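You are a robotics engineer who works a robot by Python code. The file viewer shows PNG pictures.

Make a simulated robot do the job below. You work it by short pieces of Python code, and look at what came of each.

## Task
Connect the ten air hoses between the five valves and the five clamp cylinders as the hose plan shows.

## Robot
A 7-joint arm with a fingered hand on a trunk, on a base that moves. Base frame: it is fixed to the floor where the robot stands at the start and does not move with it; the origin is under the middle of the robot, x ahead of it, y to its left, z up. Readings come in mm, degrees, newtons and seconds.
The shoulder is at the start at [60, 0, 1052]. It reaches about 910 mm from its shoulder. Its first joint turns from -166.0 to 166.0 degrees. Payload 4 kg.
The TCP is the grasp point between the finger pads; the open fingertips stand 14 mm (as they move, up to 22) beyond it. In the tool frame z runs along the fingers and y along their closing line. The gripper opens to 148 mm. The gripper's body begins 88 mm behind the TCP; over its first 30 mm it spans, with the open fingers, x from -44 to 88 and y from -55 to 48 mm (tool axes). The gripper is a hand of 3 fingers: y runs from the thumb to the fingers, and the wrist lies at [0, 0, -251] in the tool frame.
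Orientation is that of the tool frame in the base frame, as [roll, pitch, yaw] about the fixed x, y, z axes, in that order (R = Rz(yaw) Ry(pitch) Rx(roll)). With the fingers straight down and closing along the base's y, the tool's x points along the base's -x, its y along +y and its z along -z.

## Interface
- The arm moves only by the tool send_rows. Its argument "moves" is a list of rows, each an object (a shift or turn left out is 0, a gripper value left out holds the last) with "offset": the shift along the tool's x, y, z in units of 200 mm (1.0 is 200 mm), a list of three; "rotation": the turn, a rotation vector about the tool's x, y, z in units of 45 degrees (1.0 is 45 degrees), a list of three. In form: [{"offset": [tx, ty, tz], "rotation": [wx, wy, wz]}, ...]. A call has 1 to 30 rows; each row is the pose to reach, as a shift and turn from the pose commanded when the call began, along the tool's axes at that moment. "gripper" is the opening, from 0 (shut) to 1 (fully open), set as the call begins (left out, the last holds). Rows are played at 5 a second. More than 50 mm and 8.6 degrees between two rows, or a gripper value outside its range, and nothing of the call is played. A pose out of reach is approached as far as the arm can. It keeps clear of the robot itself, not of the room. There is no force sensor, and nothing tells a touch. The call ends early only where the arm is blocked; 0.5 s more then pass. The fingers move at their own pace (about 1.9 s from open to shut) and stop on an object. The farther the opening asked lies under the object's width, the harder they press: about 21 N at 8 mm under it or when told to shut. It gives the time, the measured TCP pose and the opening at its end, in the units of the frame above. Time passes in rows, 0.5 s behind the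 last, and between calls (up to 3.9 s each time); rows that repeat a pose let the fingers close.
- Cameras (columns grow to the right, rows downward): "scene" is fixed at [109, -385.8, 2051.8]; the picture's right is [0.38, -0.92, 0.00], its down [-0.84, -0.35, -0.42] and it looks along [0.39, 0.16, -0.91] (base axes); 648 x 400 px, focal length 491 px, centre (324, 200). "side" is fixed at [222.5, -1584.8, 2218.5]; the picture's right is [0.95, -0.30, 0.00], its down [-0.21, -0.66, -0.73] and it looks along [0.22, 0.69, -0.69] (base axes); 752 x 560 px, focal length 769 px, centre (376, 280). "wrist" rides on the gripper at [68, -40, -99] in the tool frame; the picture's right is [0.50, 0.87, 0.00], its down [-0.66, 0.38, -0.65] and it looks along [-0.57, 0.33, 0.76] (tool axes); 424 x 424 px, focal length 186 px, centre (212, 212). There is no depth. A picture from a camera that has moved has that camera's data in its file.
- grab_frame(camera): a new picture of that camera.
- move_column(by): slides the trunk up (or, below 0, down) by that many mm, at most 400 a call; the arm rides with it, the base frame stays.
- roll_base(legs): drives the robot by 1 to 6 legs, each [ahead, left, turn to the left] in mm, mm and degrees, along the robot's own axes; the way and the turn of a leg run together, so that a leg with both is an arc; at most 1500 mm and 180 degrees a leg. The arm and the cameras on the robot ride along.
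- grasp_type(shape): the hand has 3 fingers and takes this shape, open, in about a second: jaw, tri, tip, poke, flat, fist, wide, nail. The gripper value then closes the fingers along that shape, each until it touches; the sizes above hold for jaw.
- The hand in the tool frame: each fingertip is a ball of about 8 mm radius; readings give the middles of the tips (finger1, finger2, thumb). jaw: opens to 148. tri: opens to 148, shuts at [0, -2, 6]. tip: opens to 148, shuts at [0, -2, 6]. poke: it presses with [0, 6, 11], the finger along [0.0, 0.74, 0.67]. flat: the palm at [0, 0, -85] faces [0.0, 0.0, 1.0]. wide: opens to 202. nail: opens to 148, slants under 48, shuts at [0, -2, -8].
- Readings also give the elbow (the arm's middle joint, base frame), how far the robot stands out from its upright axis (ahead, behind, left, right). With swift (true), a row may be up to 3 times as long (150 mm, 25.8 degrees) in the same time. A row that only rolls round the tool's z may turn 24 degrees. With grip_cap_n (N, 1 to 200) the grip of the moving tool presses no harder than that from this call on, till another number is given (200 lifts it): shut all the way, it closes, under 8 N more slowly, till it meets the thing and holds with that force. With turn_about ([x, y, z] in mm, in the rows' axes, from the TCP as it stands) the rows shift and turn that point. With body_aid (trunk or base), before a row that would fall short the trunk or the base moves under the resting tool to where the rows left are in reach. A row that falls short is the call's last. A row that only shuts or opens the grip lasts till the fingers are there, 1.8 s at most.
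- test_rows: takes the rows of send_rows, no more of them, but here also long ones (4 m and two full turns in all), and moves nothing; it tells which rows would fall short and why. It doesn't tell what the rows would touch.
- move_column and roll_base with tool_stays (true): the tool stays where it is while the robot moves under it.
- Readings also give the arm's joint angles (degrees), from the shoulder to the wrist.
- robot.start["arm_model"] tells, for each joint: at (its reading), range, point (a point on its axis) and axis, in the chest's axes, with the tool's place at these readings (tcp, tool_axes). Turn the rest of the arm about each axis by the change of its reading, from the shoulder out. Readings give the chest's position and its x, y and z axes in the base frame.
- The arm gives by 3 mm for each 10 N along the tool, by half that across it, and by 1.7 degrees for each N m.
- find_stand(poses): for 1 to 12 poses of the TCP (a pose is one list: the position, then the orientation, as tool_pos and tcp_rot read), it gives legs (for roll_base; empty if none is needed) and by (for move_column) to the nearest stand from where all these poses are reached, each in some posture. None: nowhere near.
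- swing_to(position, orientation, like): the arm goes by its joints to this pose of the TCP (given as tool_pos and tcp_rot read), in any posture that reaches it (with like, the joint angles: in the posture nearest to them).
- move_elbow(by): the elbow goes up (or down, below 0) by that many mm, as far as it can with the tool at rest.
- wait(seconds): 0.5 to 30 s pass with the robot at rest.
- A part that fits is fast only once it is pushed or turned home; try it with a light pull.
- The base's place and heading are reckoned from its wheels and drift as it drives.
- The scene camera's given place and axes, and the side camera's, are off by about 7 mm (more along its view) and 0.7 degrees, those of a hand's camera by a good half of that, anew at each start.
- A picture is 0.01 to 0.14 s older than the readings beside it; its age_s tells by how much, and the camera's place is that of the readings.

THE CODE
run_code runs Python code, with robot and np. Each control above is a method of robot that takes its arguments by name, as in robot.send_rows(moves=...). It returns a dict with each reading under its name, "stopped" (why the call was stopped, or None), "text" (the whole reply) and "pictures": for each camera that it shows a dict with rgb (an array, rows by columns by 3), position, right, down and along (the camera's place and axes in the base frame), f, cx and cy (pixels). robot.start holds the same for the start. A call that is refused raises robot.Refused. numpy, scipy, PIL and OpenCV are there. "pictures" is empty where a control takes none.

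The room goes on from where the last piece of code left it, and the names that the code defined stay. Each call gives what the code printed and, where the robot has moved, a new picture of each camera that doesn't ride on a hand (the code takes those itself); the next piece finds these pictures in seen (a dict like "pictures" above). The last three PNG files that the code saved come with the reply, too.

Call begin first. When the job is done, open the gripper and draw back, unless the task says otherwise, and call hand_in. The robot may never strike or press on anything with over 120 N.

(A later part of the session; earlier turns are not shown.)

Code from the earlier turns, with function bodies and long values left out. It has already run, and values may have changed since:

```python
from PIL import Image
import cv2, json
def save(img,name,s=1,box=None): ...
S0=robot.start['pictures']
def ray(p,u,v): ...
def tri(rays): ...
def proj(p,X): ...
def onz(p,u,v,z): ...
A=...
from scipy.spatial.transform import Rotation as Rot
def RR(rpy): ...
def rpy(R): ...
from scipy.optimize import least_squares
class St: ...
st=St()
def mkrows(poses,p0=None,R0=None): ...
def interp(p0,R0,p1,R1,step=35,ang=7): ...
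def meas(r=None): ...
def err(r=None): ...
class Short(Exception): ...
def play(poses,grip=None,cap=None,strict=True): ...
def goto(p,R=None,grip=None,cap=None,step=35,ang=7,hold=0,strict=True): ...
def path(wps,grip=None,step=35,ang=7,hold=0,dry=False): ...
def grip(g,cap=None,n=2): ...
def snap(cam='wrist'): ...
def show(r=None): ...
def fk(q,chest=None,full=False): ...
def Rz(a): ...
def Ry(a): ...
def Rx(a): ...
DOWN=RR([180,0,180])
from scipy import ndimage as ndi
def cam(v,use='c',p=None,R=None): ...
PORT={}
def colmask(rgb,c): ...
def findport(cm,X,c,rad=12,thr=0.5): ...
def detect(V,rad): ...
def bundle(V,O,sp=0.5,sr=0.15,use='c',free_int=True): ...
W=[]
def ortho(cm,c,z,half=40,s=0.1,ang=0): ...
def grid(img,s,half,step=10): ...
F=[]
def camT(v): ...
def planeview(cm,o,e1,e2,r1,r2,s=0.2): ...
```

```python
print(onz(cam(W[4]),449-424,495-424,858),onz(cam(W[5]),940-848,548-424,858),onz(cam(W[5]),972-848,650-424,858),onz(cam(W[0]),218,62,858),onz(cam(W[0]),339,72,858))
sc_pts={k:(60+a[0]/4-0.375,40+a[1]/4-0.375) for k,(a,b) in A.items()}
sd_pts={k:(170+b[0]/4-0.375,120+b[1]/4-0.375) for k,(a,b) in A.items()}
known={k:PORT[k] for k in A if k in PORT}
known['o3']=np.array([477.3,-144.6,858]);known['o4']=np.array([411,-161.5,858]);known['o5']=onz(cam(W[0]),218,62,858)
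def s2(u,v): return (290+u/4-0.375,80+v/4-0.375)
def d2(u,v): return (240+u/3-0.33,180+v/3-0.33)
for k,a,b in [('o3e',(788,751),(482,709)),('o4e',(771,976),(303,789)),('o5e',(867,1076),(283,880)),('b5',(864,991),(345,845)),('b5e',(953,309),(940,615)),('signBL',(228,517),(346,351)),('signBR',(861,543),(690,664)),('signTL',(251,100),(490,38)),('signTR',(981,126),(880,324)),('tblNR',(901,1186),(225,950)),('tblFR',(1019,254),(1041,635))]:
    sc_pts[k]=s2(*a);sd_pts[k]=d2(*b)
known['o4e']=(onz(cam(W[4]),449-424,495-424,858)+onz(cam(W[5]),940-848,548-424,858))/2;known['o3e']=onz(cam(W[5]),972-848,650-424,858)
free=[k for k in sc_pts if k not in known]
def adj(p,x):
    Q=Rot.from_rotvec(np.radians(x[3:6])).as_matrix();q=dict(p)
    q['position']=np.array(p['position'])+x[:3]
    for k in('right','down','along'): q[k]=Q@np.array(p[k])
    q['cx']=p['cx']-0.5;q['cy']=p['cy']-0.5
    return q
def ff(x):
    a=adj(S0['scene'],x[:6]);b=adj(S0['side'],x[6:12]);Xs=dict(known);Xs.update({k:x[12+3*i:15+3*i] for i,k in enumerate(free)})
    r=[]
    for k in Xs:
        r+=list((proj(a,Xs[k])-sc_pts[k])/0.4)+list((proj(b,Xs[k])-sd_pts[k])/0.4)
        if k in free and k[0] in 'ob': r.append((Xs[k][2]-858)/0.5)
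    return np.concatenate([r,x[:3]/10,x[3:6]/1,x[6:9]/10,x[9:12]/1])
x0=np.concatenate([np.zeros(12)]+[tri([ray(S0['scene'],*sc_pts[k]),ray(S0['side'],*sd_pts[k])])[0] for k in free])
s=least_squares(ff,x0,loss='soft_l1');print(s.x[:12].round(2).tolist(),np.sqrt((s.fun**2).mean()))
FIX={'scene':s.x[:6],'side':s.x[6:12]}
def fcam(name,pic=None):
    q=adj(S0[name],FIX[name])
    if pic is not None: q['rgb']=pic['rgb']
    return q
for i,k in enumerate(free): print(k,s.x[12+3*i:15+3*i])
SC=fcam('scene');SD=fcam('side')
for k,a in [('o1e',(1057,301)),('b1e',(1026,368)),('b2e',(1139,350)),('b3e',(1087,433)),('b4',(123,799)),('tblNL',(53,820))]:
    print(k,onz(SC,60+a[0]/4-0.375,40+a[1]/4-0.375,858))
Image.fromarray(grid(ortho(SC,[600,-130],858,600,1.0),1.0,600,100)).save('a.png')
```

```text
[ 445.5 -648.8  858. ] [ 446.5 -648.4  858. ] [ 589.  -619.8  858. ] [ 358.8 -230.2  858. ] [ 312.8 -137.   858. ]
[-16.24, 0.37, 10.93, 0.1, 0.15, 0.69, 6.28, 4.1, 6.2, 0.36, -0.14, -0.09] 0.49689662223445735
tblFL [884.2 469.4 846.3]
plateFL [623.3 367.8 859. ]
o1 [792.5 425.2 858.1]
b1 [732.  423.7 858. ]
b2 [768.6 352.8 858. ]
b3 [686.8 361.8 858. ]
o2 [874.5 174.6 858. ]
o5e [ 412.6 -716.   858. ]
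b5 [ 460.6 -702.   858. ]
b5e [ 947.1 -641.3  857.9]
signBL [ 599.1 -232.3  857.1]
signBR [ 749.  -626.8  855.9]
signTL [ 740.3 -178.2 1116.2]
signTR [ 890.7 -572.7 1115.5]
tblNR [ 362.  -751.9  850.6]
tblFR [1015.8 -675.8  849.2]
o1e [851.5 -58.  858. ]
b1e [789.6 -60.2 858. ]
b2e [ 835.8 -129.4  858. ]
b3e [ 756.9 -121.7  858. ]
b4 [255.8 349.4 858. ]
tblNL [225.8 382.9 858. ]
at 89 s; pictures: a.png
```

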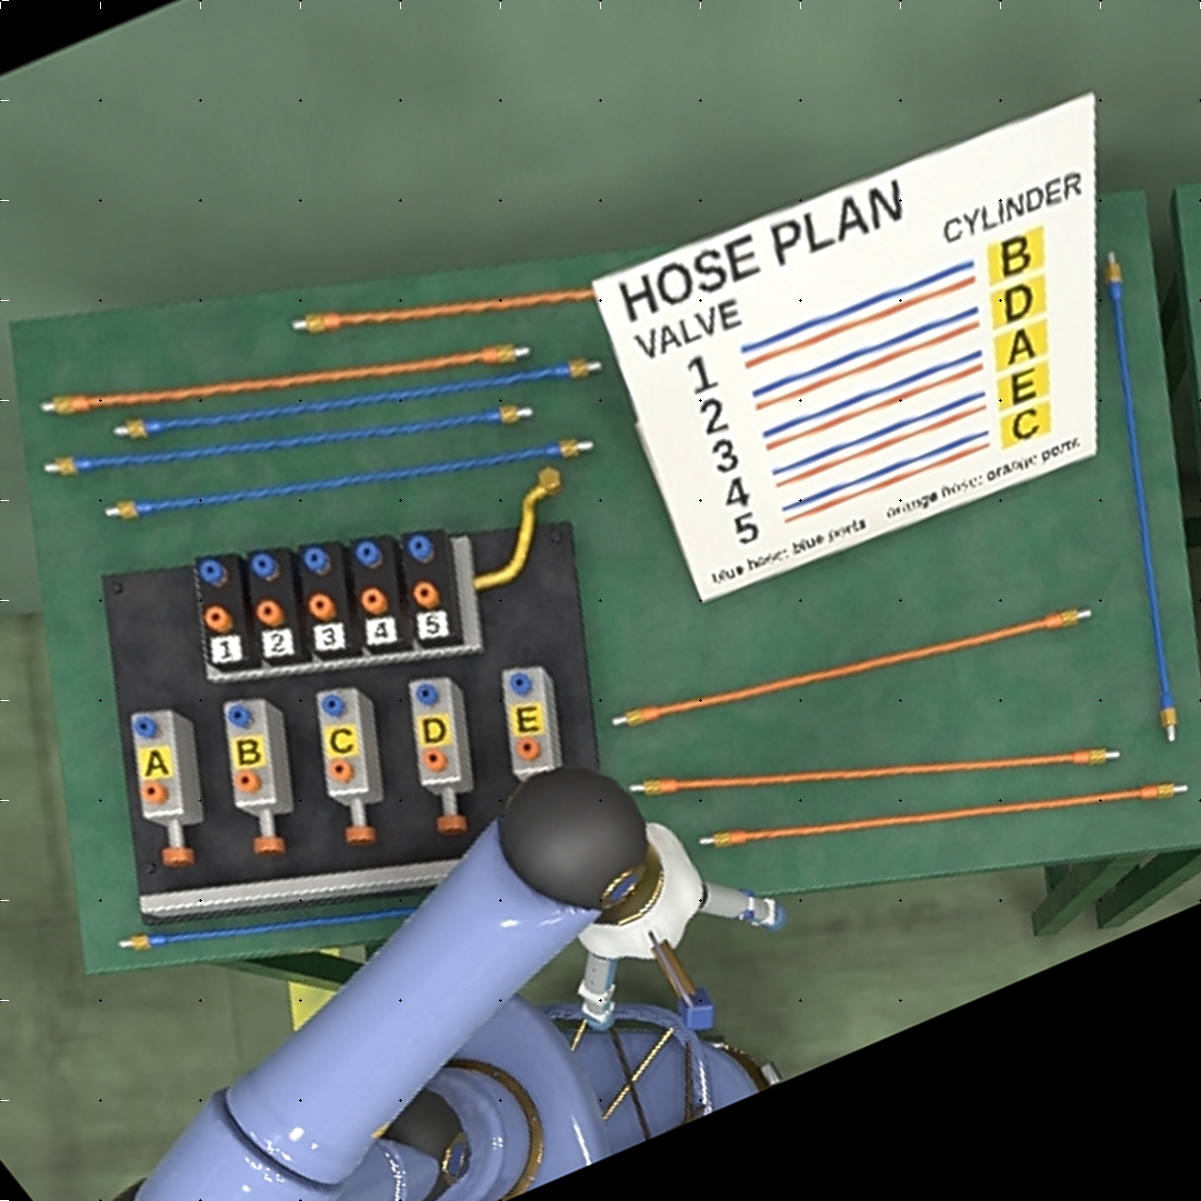

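```python
UP=np.array([0,0,1.])
FANG={'thumb':-90,'f1':30,'f2':150}
def toolR(z,s,top='thumb'):
    z=z/np.linalg.norm(z);s=s-z*(s@z);s/=np.linalg.norm(s)
    B=np.array([s,np.cross(z,s),z]).T
    return B@Rz(-FANG[top])
def pickR(u,theta,top='thumb'):
    t=np.radians(theta)
    return toolR(np.sin(t)*u-np.cos(t)*UP,np.cos(t)*u+np.sin(t)*UP,top)
def sdir(top): return Rz(FANG[top])@np.array([1.,0,0])
def test(poses):
    r=robot.test_rows(moves=mkrows(poses));return r['text']
def hdir(a): return np.array([np.cos(np.radians(a)),np.sin(np.radians(a)),0])
def ang(u): return np.degrees(np.arctan2(u[1],u[0]))
N=np.array([477.3,-143.5,858]);u=hdir(100.5)
R=pickR(u,45)
P=N-u*33+UP*1.0
tcp=P-R@(-8*sdir('thumb')+np.array([0,0,6]))
print(tcp,rpy(R))
print(test([(tcp+UP*80,R),(tcp,R)]))
goto(tcp+UP*80,R,grip=30/148)
goto(tcp+UP*25,R,hold=2);show();v=snap()
save(v['rgb'],'a.png',2.5)
Image.fromarray(grid(ortho(cam(v),[480,-170],858,40,0.1),0.1,40)).save('b.png')
```

```text
[ 483.1 -174.6  868.9] [-135.     0.    10.5]
every row is in reach
fingertips at the last pose, as now bent (base frame): [[487.0, -172.0, 863.0], [477.0, -174.0, 863.0], [481.0, -167.0, 870.0]]
t 95.1 pos [482.3, -175.0, 896.5] rot [-134.8, -0.1, 10.4] gap 29.9 tips [[20.2, 11.0, 5.9], [-19.8, 10.5, 6.4], [0.8, -23.0, 5.9]] q [26.4, 53.7, -19.4, 73.2, 40.2, 96.5, 25.2] err [-0.8 -0.4  2.6] [ 0.2 -0.1 -0.1]
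at 95 s; pictures: scene, side, a.png, b.png
```

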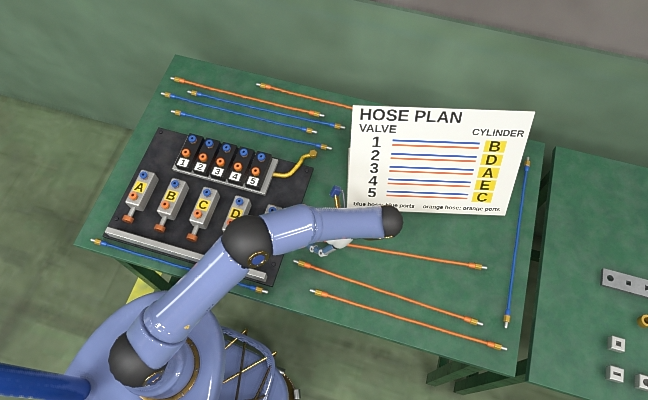

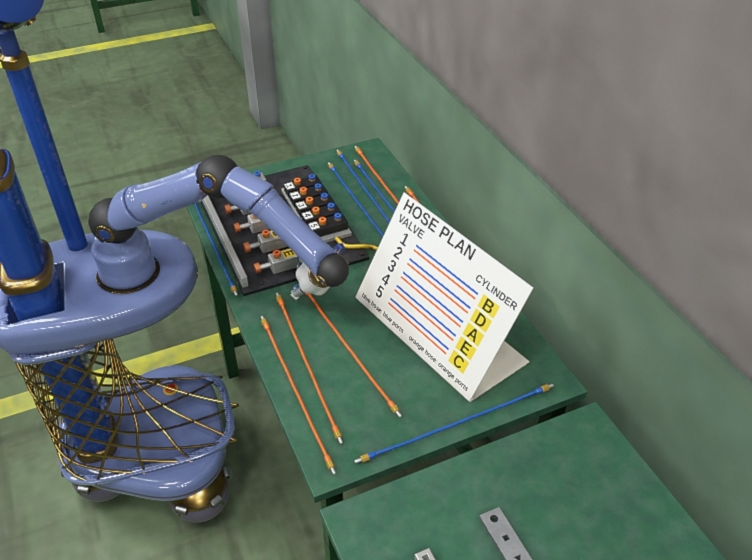

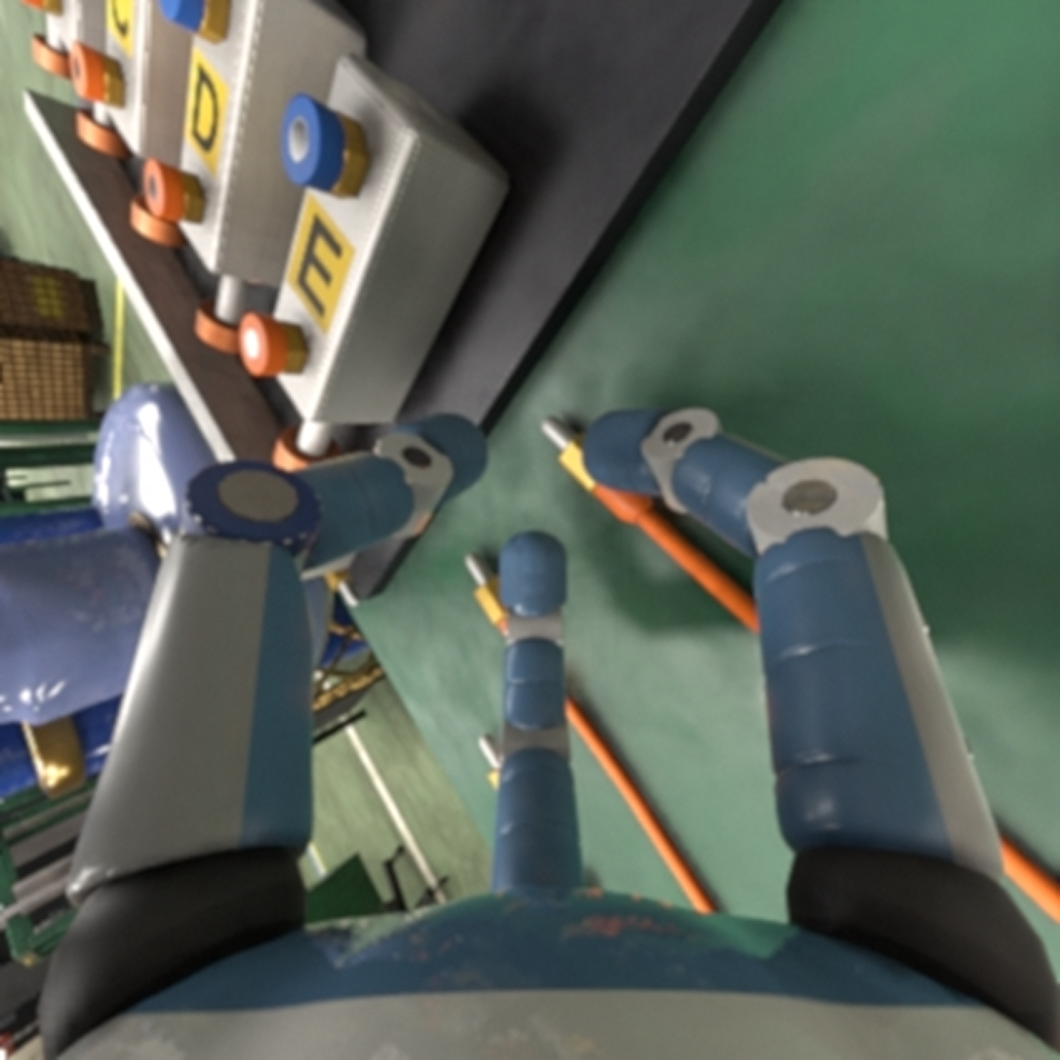

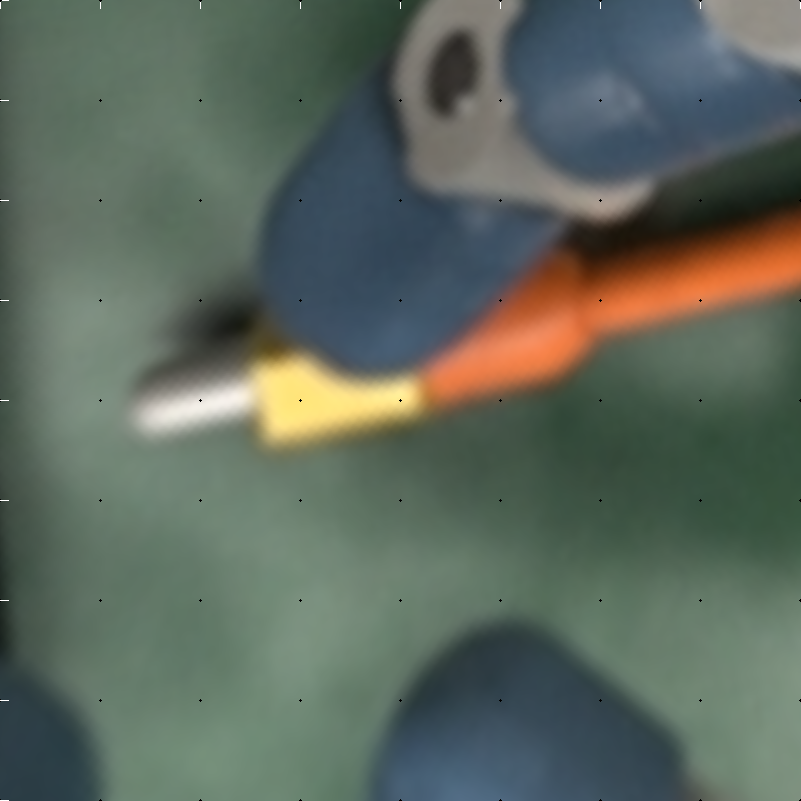

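```python
def tipsW(r=None):
    r=r or st.last;p,R=meas(r);return p+np.array(r['fingertips'])@R.T
G=[]
for dz in (6,3,1,-1):
    goto(tcp+UP*dz,R,step=8,hold=1);print(dz,*err(),tipsW()[:,2],st.last['fingertips'])
G.append(snap())
grip(0,cap=8,n=6);show();print(tipsW());G.append(snap())
goto(tcp+UP*20,R,step=5,hold=2);show();G.append(snap())
save(np.hstack([g['rgb'][100:300,112:312] for g in G]),'a.png',3)
```

```text
6 [-0.1 -0.1  1.7] [ 0.2 -0.1 -0.1] [864.7 864.6 888.8] [[20.2, 11.0, 5.9], [-19.8, 10.5, 6.4], [0.8, -23.0, 5.9]]
3 [-0.7 -0.4  0.4] [ 0.1 -0.1  0.1] [860.4 860.3 884.4] [[20.2, 11.0, 5.9], [-19.8, 10.5, 6.4], [0.8, -23.0, 5.9]]
1 [-0.5 -1.4  0.6] [ 0.1 -0.1  0. ] [858.6 858.5 882.6] [[20.2, 11.0, 5.9], [-19.8, 10.5, 6.4], [0.8, -23.0, 5.9]]
-1 [-1.3 -0.9  2.7] [ 0.  -0.1 -0.1] [859.5 859.5 882.7] [[19.8, 10.2, 5.5], [-19.3, 10.3, 5.3], [0.8, -23.0, 5.9]]
t 100.8 pos [481.8, -176.0, 869.3] rot [-135.0, -0.1, 10.4] gap 5.3 tips [[10.1, 4.0, 5.4], [-9.7, 4.2, 5.4], [-0.6, -4.6, 4.7]] q [26.7, 56.2, -18.9, 73.3, 40.5, 94.1, 23.9] err [-1.3 -1.4  1.4] [ 0.  -0.1 -0.1]
[[ 491.6 -173.2  862.7]
 [ 472.1 -176.9  862.5]
 [ 480.  -169.6  869.2]]
t 102.4 pos [483.0, -175.3, 890.9] rot [-135.0, -0.1, 10.4] gap 4.9 tips [[9.6, 5.0, 4.9], [-9.7, 4.2, 5.4], [-0.5, -4.3, 3.7]] q [26.6, 54.2, -19.0, 73.0, 40.1, 96.0, 25.1] err [-0.1 -0.7  2. ] [ 0.  -0.1 -0.1]
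at 102 s; pictures: scene, side, a.png
```

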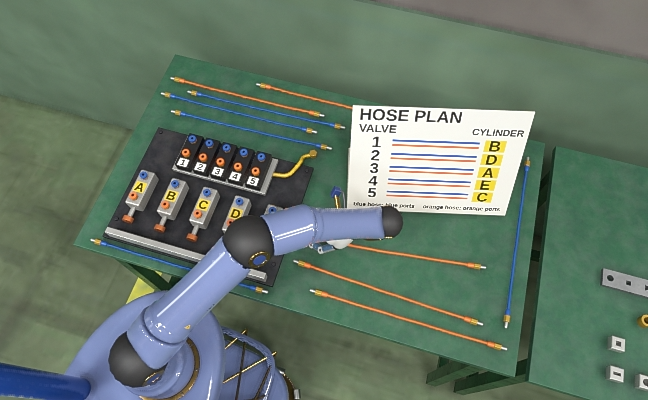

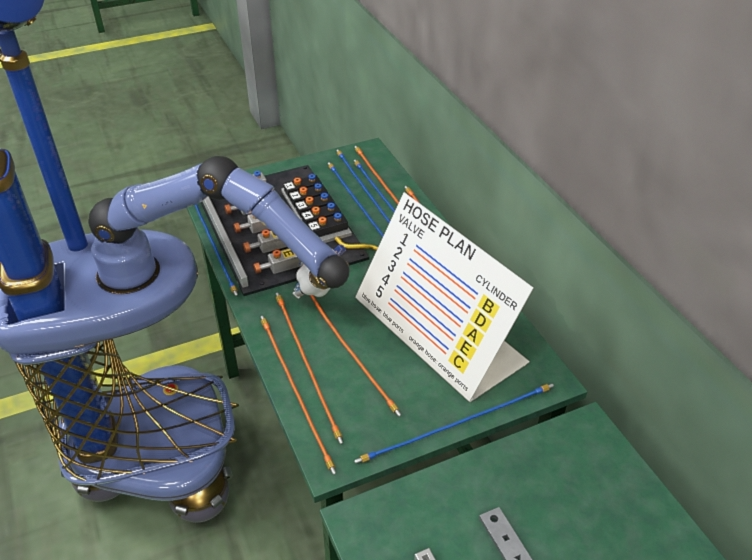

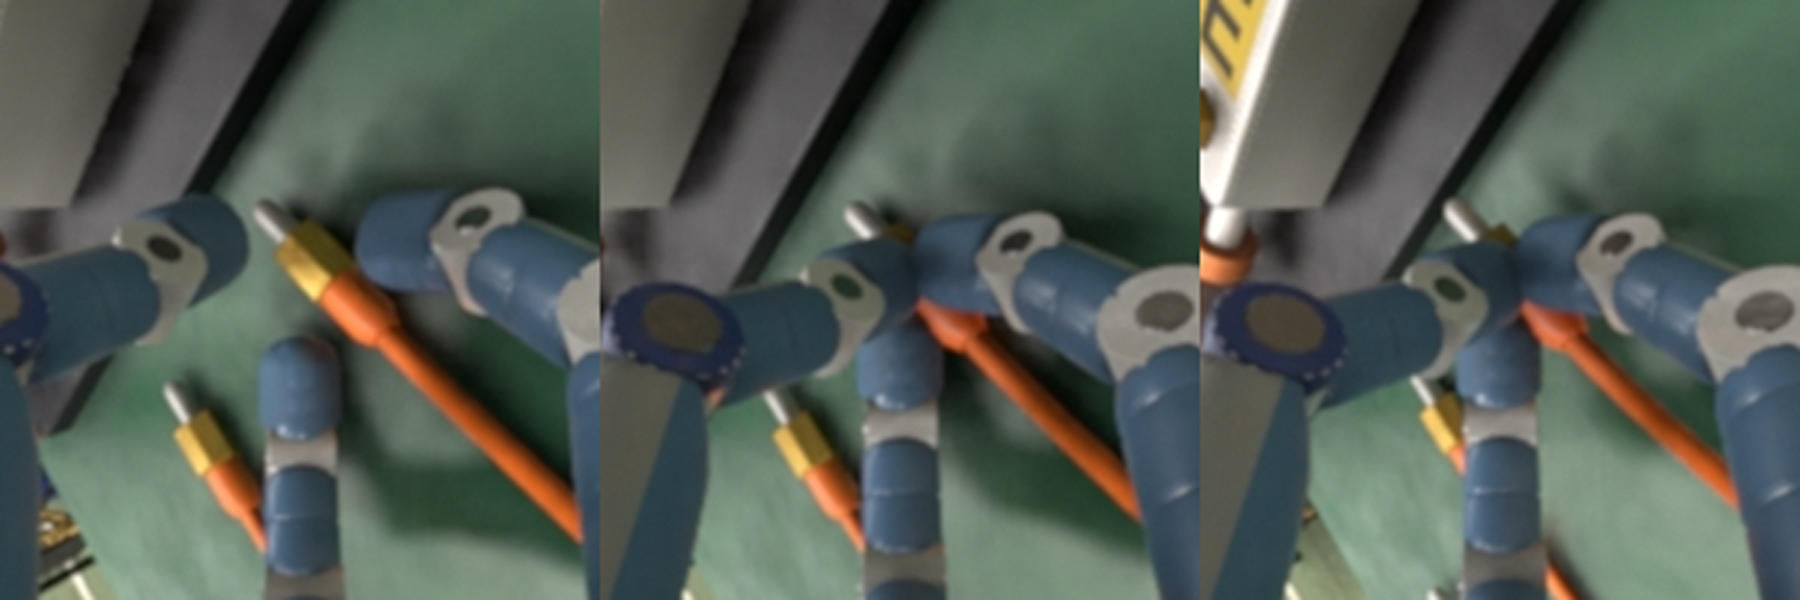

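```python
G=[]
goto(tcp+UP*0,R,step=5,hold=1)
grip(24/148,n=3);show()
goto(tcp-UP*3,R,step=5,hold=1);show();print(tipsW());G.append(snap())
grip(14/148,n=3);show();print(tipsW())
goto(tcp-UP*5,R,step=5,hold=1);show();print(tipsW());G.append(snap())
grip(0,cap=8,n=6);show();print(tipsW());G.append(snap())
goto(tcp+UP*20,R,step=5,hold=2);show();G.append(snap())
grip(0,cap=25,n=6);show();G.append(snap())
goto(tcp+UP*60,R,step=10,hold=2);show();G.append(snap())
save(np.vstack([np.hstack([g['rgb'][100:300,112:312] for g in G[i:i+3]]) for i in (0,3)]),'a.png',3)
```

```text
t 105.2 pos [483.5, -172.9, 869.7] rot [-135.0, -0.1, 10.5] gap 23.7 tips [[17.4, 10.1, 5.8], [-18.5, 8.5, 5.3], [-0.1, -19.6, 5.6]] q [26.7, 56.1, -18.6, 73.2, 40.4, 94.1, 24.2] err [0.4 1.7 0.8] [ 0.  -0.1 -0. ]
t 106.1 pos [484.2, -175.1, 868.9] rot [-135.0, -0.2, 10.5] gap 24.0 tips [[17.0, 8.8, 5.0], [-17.0, 8.7, 4.8], [-0.1, -19.6, 5.6]] q [26.8, 56.3, -18.5, 73.1, 40.4, 94.0, 24.1] err [ 1.1 -0.5  3. ] [ 0.  -0.2 -0. ]
[[ 501.4 -174.6  859.2]
 [ 468.  -180.9  859.3]
 [ 480.8 -157.6  878.8]]
t 107.3 pos [484.8, -174.5, 868.4] rot [-135.0, -0.2, 10.4] gap 14.9 tips [[13.6, 7.6, 6.3], [-13.6, 7.4, 6.2], [-0.4, -14.8, 5.9]] q [26.8, 56.4, -18.5, 73.1, 40.4, 93.9, 24.1] err [1.7 0.1 2.5] [ 0.  -0.2 -0.1]
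[[ 498.4 -172.9  858.6]
 [ 471.6 -177.8  858.7]
 [ 481.7 -160.2  874.7]]
t 108.4 pos [483.1, -175.0, 865.8] rot [-134.9, -0.1, 10.6] gap 14.4 tips [[12.5, 5.9, 6.3], [-12.3, 6.8, 6.0], [-0.4, -14.8, 5.9]] q [26.0, 56.9, -20.1, 73.0, 41.5, 94.5, 23.3] err [ 0.  -0.4  1.9] [ 0.1 -0.1  0.1]
[[ 495.3 -172.4  857.2]
 [ 471.1 -177.8  856.7]
 [ 480.  -160.7  872.1]]
t 110.4 pos [482.9, -176.1, 866.5] rot [-134.9, -0.1, 10.6] gap 7.7 tips [[10.7, 4.1, 4.8], [-10.4, 5.1, 5.5], [-0.4, -8.6, 5.4]] q [26.0, 57.0, -20.1, 72.9, 41.5, 94.5, 23.3] err [-0.2 -1.5  2.6] [ 0.1 -0.1  0.1]
[[ 493.3 -173.6  860.2]
 [ 472.6 -177.7  859. ]
 [ 480.7 -166.4  868.8]]
t 111.9 pos [482.4, -174.7, 888.5] rot [-135.0, -0.1, 10.5] gap 6.6 tips [[10.0, 3.3, 4.5], [-10.5, 3.9, 4.5], [-0.3, -5.5, 3.8]] q [25.8, 54.5, -20.3, 73.2, 41.0, 96.2, 24.5] err [-0.7 -0.1 -0.4] [ 0.  -0.1 -0. ]
t 113.2 pos [483.4, -175.8, 889.7] rot [-135.0, -0.1, 10.5] gap 6.8 tips [[10.0, 3.3, 4.5], [-10.0, 5.1, 5.8], [-0.1, -1.7, 1.0]] q [25.8, 54.5, -20.3, 73.1, 41.0, 96.3, 24.5] err [ 0.3 -1.2  0.8] [ 0.  -0.1 -0. ]
t 114.5 pos [482.4, -176.0, 929.8] rot [-135.0, -0.1, 10.5] gap 6.8 tips [[10.0, 3.3, 4.5], [-10.0, 5.1, 5.8], [-0.1, -1.7, 1.0]] q [25.8, 50.9, -20.6, 72.3, 40.2, 99.8, 26.8] err [-0.7 -1.4  0.9] [ 0.  -0.1 -0. ]
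at 115 s; pictures: scene, side, a.png
```

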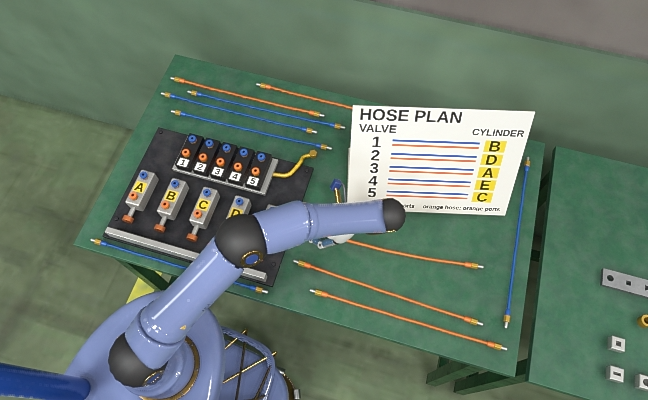

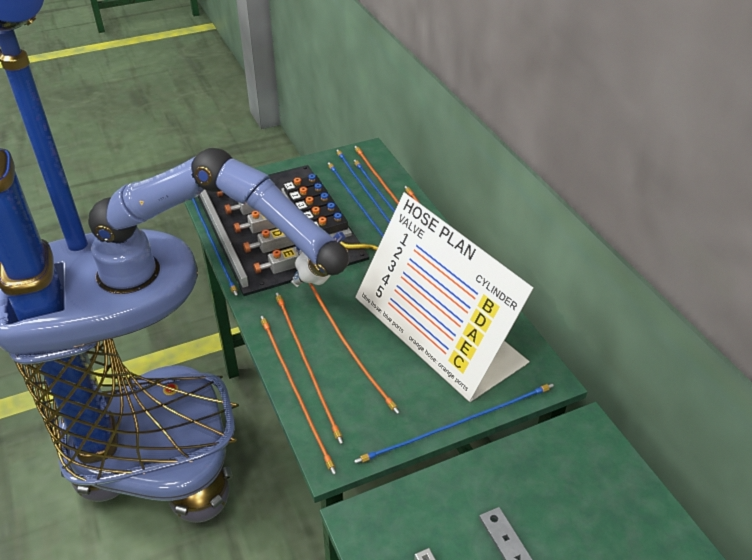

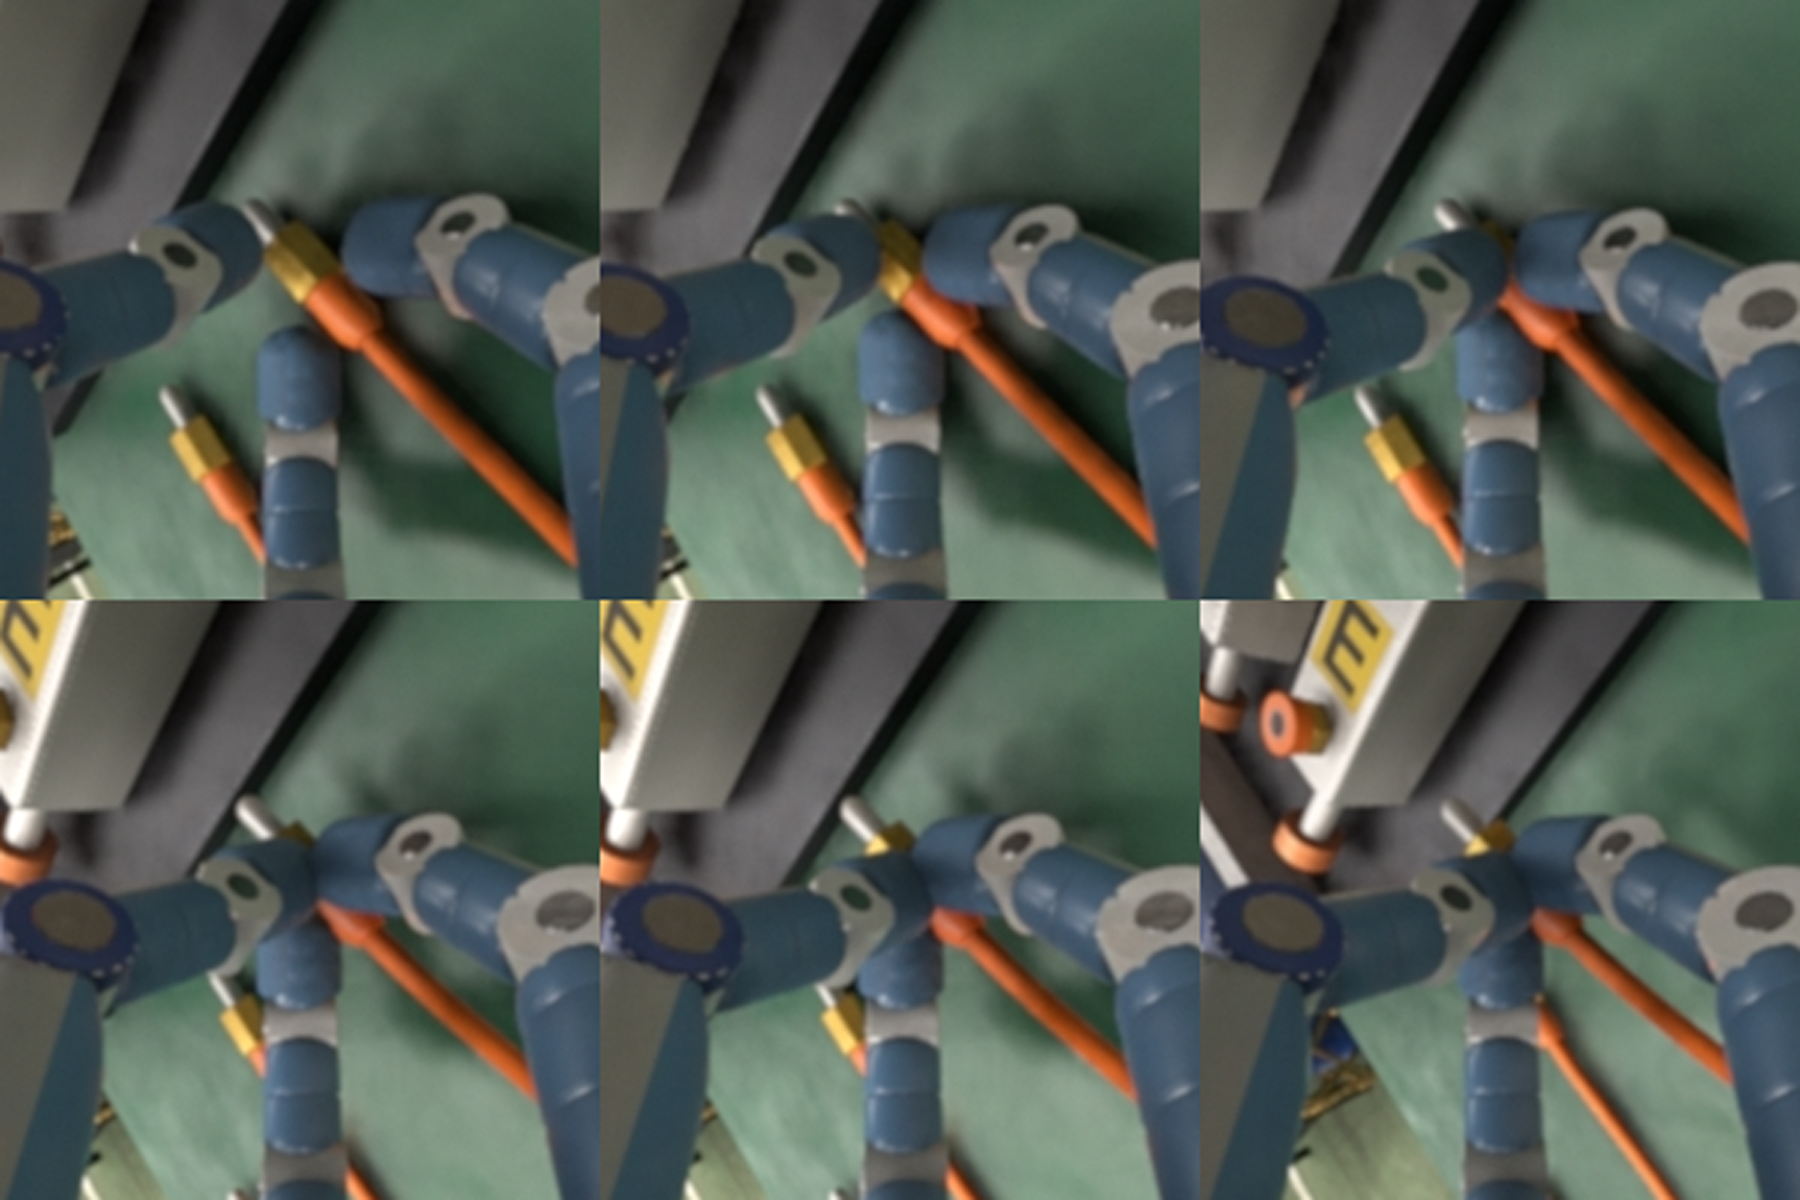

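```python
def axrot(ax,deg): return Rot.from_rotvec(np.asarray(ax,float)/np.linalg.norm(ax)*np.radians(deg)).as_matrix()
G=[]
w=np.cross(UP,u)
goto([485,-230,1000],R,step=15,hold=2);show();G.append(snap());a1=snap('side')
R1=axrot(w,45)@R
goto([485,-260,1000],R1,step=15,ang=5,hold=2);show();G.append(snap());a2=snap('side')
R2=axrot(w,90)@R
goto([485,-280,1000],R2,step=15,ang=5,hold=4);show();G.append(snap());a3=snap('side')
save(np.hstack([g['rgb'] for g in G]),'a.png',1.4)
save(np.hstack([a['rgb'][200:460,220:460] for a in (a1,a2,a3)]),'b.png',2.5)
```

```text
t 116.5 pos [484.3, -230.9, 1002.1] rot [-135.0, -0.1, 10.4] gap 6.8 tips [[10.0, 3.3, 4.5], [-10.0, 5.1, 5.8], [-0.1, -1.7, 1.0]] q [32.4, 53.4, -20.5, 53.6, 40.0, 114.4, 32.2] err [-0.7 -0.9  2.1] [ 0.  -0.1 -0.1]
t 119.4 pos [483.6, -259.9, 1001.3] rot [-179.8, -0.3, 10.2] gap 0.0 tips [[10.1, 4.6, 7.1], [-9.9, 4.0, 6.7], [-0.4, -2.6, 5.2]] q [8.6, 29.8, -33.3, 85.2, 17.3, 70.0, 35.5] err [-1.4  0.1  1.3] [ 0.3 -0.3 -0.3]
t 122.1 pos [483.6, -281.3, 999.8] rot [135.3, 0.1, 10.6] gap 0.0 tips [[7.6, 5.7, 7.2], [-7.2, 4.4, 6.9], [-0.2, -0.5, 4.3]] q [-34.9, 31.5, -63.5, 112.9, -21.4, 29.3, 77.5] err [-1.4 -1.3 -0.2] [0.3 0.2 0.1]
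at 122 s; pictures: scene, side, a.png, b.png
```

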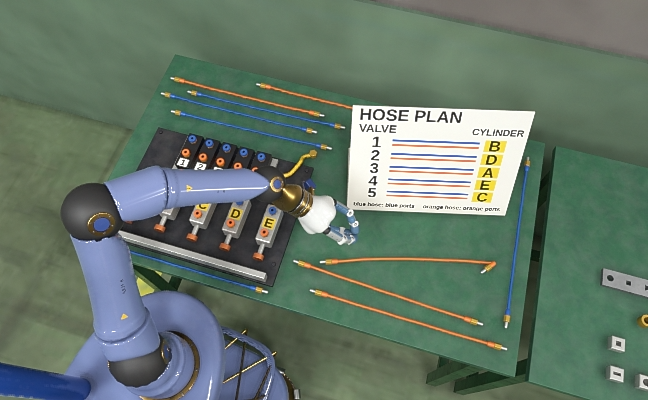

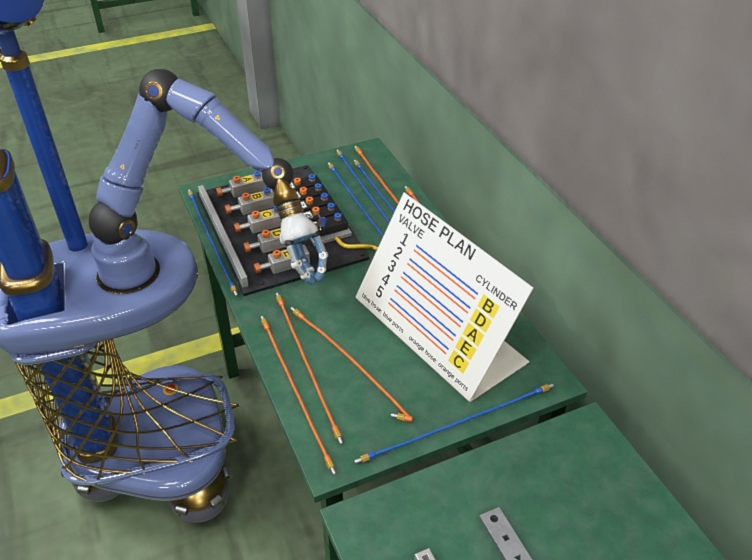

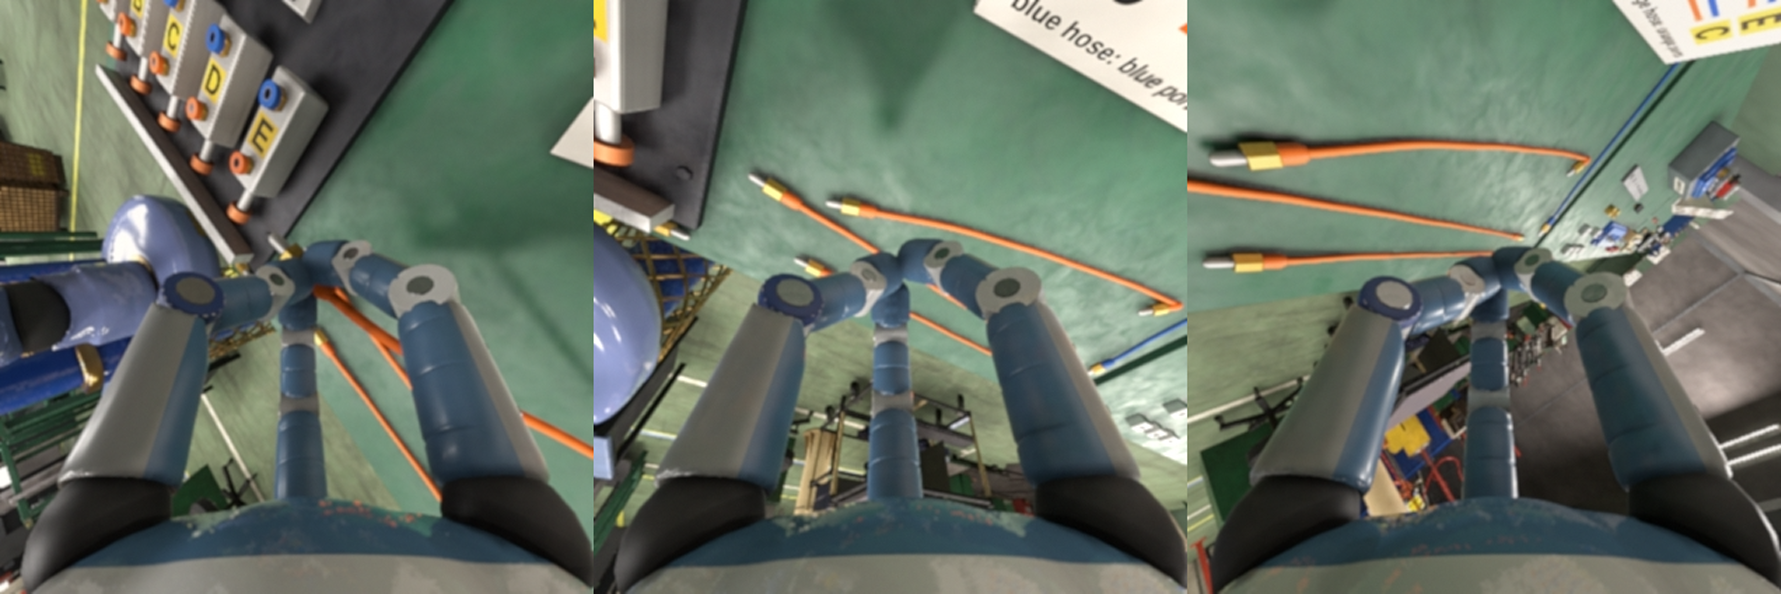

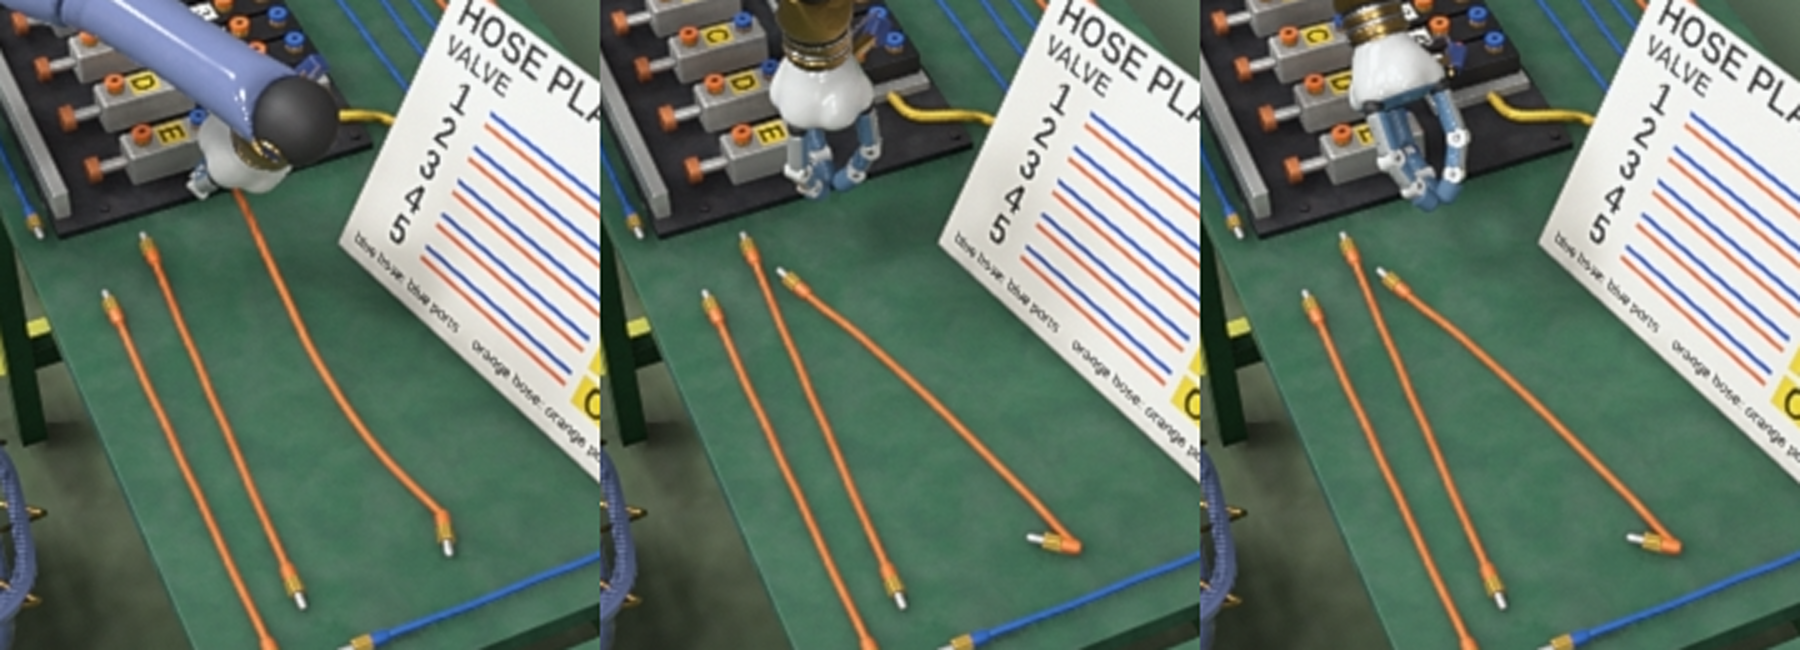

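```python
def classes(rgb):
    a=rgb.astype(np.float32);R_,G_,B_=a[...,0],a[...,1],a[...,2];mx=a.max(-1)+1;mn=a.min(-1)
    sg=lambda x:1/(1+np.exp(-np.clip(x,-30,30)))
    gr=G_/(R_+1);sat=(mx-mn)/mx
    warm=sg(((R_-B_)/(R_+1)-0.33)/0.04)
    gold=warm*sg((gr-0.69)/0.02)*sg((1.0-gr)/0.02)
    org=warm*sg((0.69-gr)/0.02)*sg((R_-70)/8)
    blue=sg(((B_-R_)/(B_+1)-0.52)/0.04)*sg((0.70-G_/(B_+1))/0.02)*sg((B_-80)/8)
    steel=sg((0.13-sat)/0.02)*sg((R_/(G_+1)-0.95)/0.015)*sg((mx-80)/10)
    return dict(g=gold,o=org,b=blue,s=steel)
def findplug(cm,c,col,z=858,half=45,dbg=None,a0=None):
    s=0.4;im=ortho(cm,c,z,half,s);K=classes(im)
    g=np.arange(im.shape[0])*s-half;gx,gy=np.meshgrid(g,g);X=c[0]-gy;Y=c[1]-gx
    lab,n=ndi.label(ndi.binary_opening(K['g']>0.5,iterations=3))
    best=None
    for i in range(1,n+1):
        m=lab==i;ar=m.sum()*s*s
        if ar<60: continue
        q=np.array([X[m].mean(),Y[m].mean()]);d=np.linalg.norm(q-np.asarray(c)[:2])
        if best is None or d<best[0]: best=(d,q,ar)
    if best is None: return None
    q=best[1]
    aa,bb=np.meshgrid(np.arange(-30,26,.5),np.arange(-10,10.1,.5))
    sg=lambda x:1/(1+np.exp(-x/0.5))
    Tg=sg(8-abs(aa))*sg(7.2-abs(bb));Tc=sg(-8-aa)*sg(aa+24)*sg(6-abs(bb));Ts=sg(aa-8)*sg(22.5-aa)*sg(3.3-abs(bb))
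    def cost(x):
        cs,sn=np.cos(np.radians(x[2])),np.sin(np.radians(x[2]))
        px=x[0]+aa*cs-bb*sn;py=x[1]+aa*sn+bb*cs
        co=[(c[0]-px+half)/s,(c[1]-py+half)/s]
        f=lambda k:ndi.map_coordinates(K[k],co,order=1)
        return np.concatenate([(f('g')-Tg).ravel(),((f(col)-Tc)*(aa>-24)).ravel(),(0.7*(f('s')-Ts)*(aa>8)).ravel()])
    angs=np.arange(0,360,10) if a0 is None else a0+np.arange(-40,41,10)
    a=min(angs,key=lambda a:(cost([q[0],q[1],a])**2).sum())
    r=least_squares(cost,[q[0],q[1],a],diff_step=None,x_scale=[1,1,3],jac='3-point');x=r.x
    u=hdir(x[2]);H=np.array([x[0],x[1],z])
    if dbg:
        im=cv2.resize(im,None,fx=3,fy=3,interpolation=cv2.INTER_CUBIC);w=np.cross(UP,u)
        def px(P): return (int(round(((c[1]-P[1]+half)/s+.5)*3)),int(round(((c[0]-P[0]+half)/s+.5)*3)))
        for a1,a2,b in((8,23,3.5),(-8,8,7.3),(-24,-8,6)):
            cv2.polylines(im,[np.array([px(H+u*a1+w*b),px(H+u*a2+w*b),px(H+u*a2-w*b),px(H+u*a1-w*b)])],True,(255,0,255),1)
        Image.fromarray(im).save(dbg)
    return H+u*23,u,2*r.cost
goto([450,-230,960],Rz(170)@DOWN if False else pickR(hdir(115),0),grip=0.6,hold=3);v=snap();show()
save(v['rgb'],'a.png',2)
c=onz(SC,329,261,858);print(c)
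print(findplug(cam(v),c,'o',dbg='b.png'))
print(findplug(cam(W[2]),[480,-170],'o'),findplug(cam(W[1]),[480,-170],'o'),findplug(cam(W[0]),[480,-170],'o'),findplug(cam(W[3]),[480,-170],'o'))
```

```text
t 124.2 pos [449.5, -229.1, 961.9] rot [-179.9, -0.1, 25.1] gap 88.9 tips [[45.0, 26.5, 5.6], [-46.1, 26.0, 6.1], [0.2, -52.5, 5.9]] q [6.4, 24.2, -31.0, 100.1, 14.4, 59.6, 22.5] err [-0.5  0.9  1.9] [ 0.1 -0.   0.1]
[ 446.5 -245.7  858. ]
(array([ 434. , -223.5,  858. ]), array([-0.5,  0.9,  0. ]), np.float64(293.41983967533355))
(array([ 476.5, -142.3,  858. ]), array([-0.2,  1. ,  0. ]), np.float64(284.4918721358339)) (array([ 477.9, -141.5,  858. ]), array([-0.3,  1. ,  0. ]), np.float64(586.053349754263)) (array([ 476.8, -141.5,  858. ]), array([-0.2,  1. ,  0. ]), np.float64(580.8830951808612)) (array([ 476. , -139.8,  858. ]), array([-0.2,  1. ,  0. ]), np.float64(250.72851970934417))
at 124 s; pictures: scene, side, a.png, b.png
```

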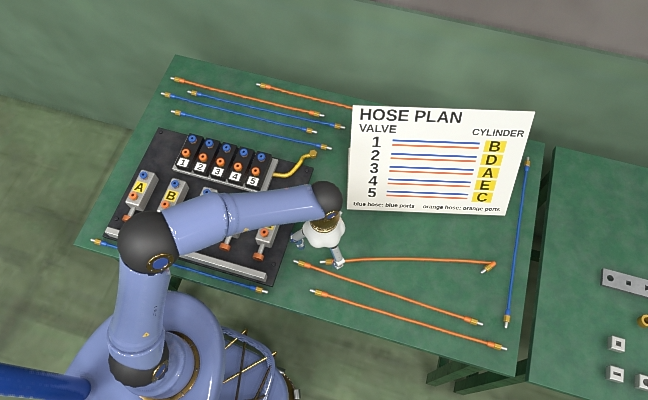

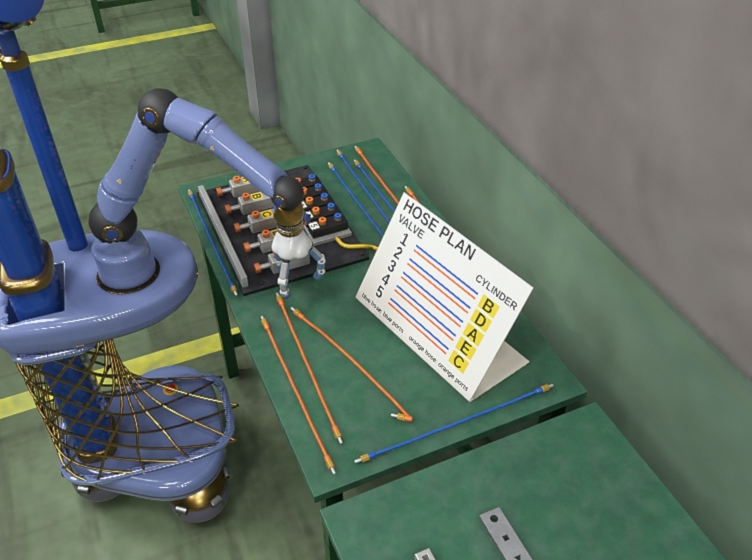

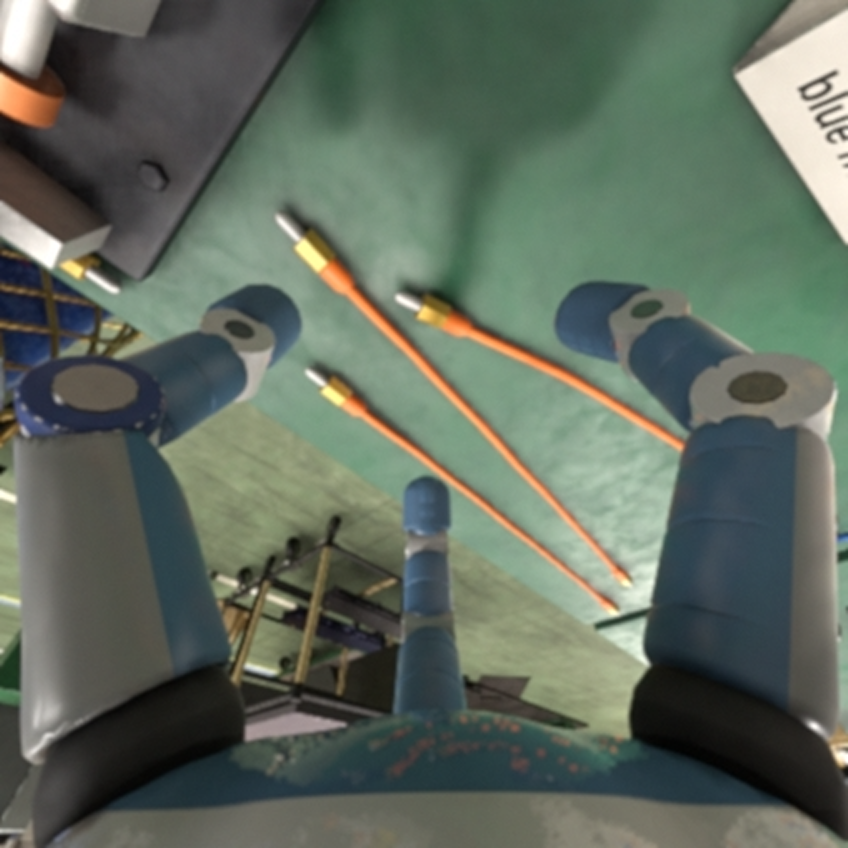

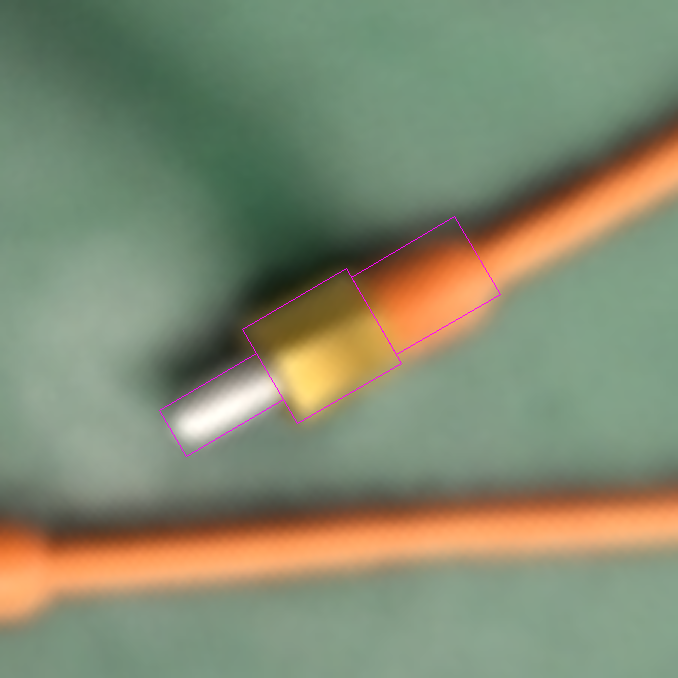

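```python
def classes(rgb):
    a=rgb.astype(np.float32);R_,G_,B_=a[...,0],a[...,1],a[...,2];mx=a.max(-1)+1;mn=a.min(-1)
    sg=lambda x:1/(1+np.exp(-np.clip(x,-30,30)))
    gr=G_/(R_+1);sat=(mx-mn)/mx
    warm=sg(((R_-B_)/(R_+1)-0.33)/0.04)
    hue=(G_-B_)/np.maximum(R_-B_,1)
    gold=warm*sg((hue-0.58)/0.03)*sg((1.0-hue)/0.03)
    org=warm*sg((0.58-hue)/0.03)*sg((R_-70)/8)
    blue=sg(((B_-R_)/(B_+1)-0.52)/0.04)*sg((0.70-G_/(B_+1))/0.02)*sg((B_-80)/8)
    steel=sg((0.13-sat)/0.02)*sg((R_/(G_+1)-0.95)/0.015)*sg((mx-80)/10)
    return dict(g=gold,o=org,b=blue,s=steel)
N,u,_=findplug(cam(v),c,'o');print(N,ang(u))
def pinchpose(N,u,theta,d=33,r=14,h=0,top='thumb'):
    R=pickR(u,theta,top)
    P=N-u*d+UP*h
    return P-R@(-r/2*sdir(top)+np.array([0,0,6])),R
tcp,R=pinchpose(N,u,62,d=34)
print(test([(tcp+UP*60,R),(tcp,R)]))
goto(tcp+UP*60,R,grip=28/148)
goto(tcp+UP*15,R,step=15,hold=2);show();v=snap();G=[v]
print(findplug(cam(v),N-u*23,'o',dbg='b.png'))
save(v['rgb'],'a.png',2)
```

```text
[ 434.3 -223.2  858. ] 118.75104498018507
would fall short: row 1, 2 (row 1: joint 6 at its end (1 is at the shoulder); short by 9.0 mm and 14.0 degrees; no clear posture reaches the last pose from here; it does with the base 100.0 mm ahead and 0.0 to the left; it does with the tool turned by [7.0, -12.0, -27.0] degrees about the base axes; with body_aid the robot looks for a place from which the rows are in reach)
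fingertips at the last pose, as now bent (base frame): [[494.0, -239.0, 843.0], [414.0, -283.0, 843.0], [437.0, -229.0, 912.0]]
STOP/SHORT None [-0.8  4.2  8.5] [-12.2  -6.   -0.7]
t: 126.5
tool_pos: [450.8, -250.6, 935.5]
tcp_rot: [-131.6, 0.5, 28.0]
finger_gap: 27.1
shape: jaw
fingertips: [[19.1, 10.9, 5.8], [-19.1, 11.1, 5.9], [-0.3, -22.7, 6.2]]
joint angles: [48.2, 64.0, 19.3, 46.0, 4.6, 115.2, 30.0]
elbow: [278.7, -229.0, 1167.8]
out of reach, approached as far as the arm can: row 8 (row 8: joint 6 at its end (1 is at the shoulder); short by 4.0 mm and 7.0 degrees)
joints allow a turn about the tool's z of: [140.0, -210.0]
trunk travel left (down, up): [-487.0, 103.0]
robot x, y, heading: [-0.8, -1.7, 0.0]
stands out: [602.0, 285.0, 307.0, 476.0]
chest position: [-0.6, 0.3, 1050.9]
chest axes: [[1.0, 0.0001, -0.0002], [-0.0001, 1.0, 0.0], [0.0002, 0.0, 1.0]]
Traceback (most recent call last):
  File "code17", line 20, in <module>
    goto(tcp+UP*60,R,grip=28/148)
    ~~~~^^^^^^^^^^^^^^^^^^^^^^^^^
  File "code4", line 39, in goto
    return play(ps+[ps[-1]]*hold,grip,cap,strict)
  File "code4", line 33, in play
    if strict: raise Short()
               ^^^^^^^^^^^^^
Short
at 126 s; pictures: scene, side
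```

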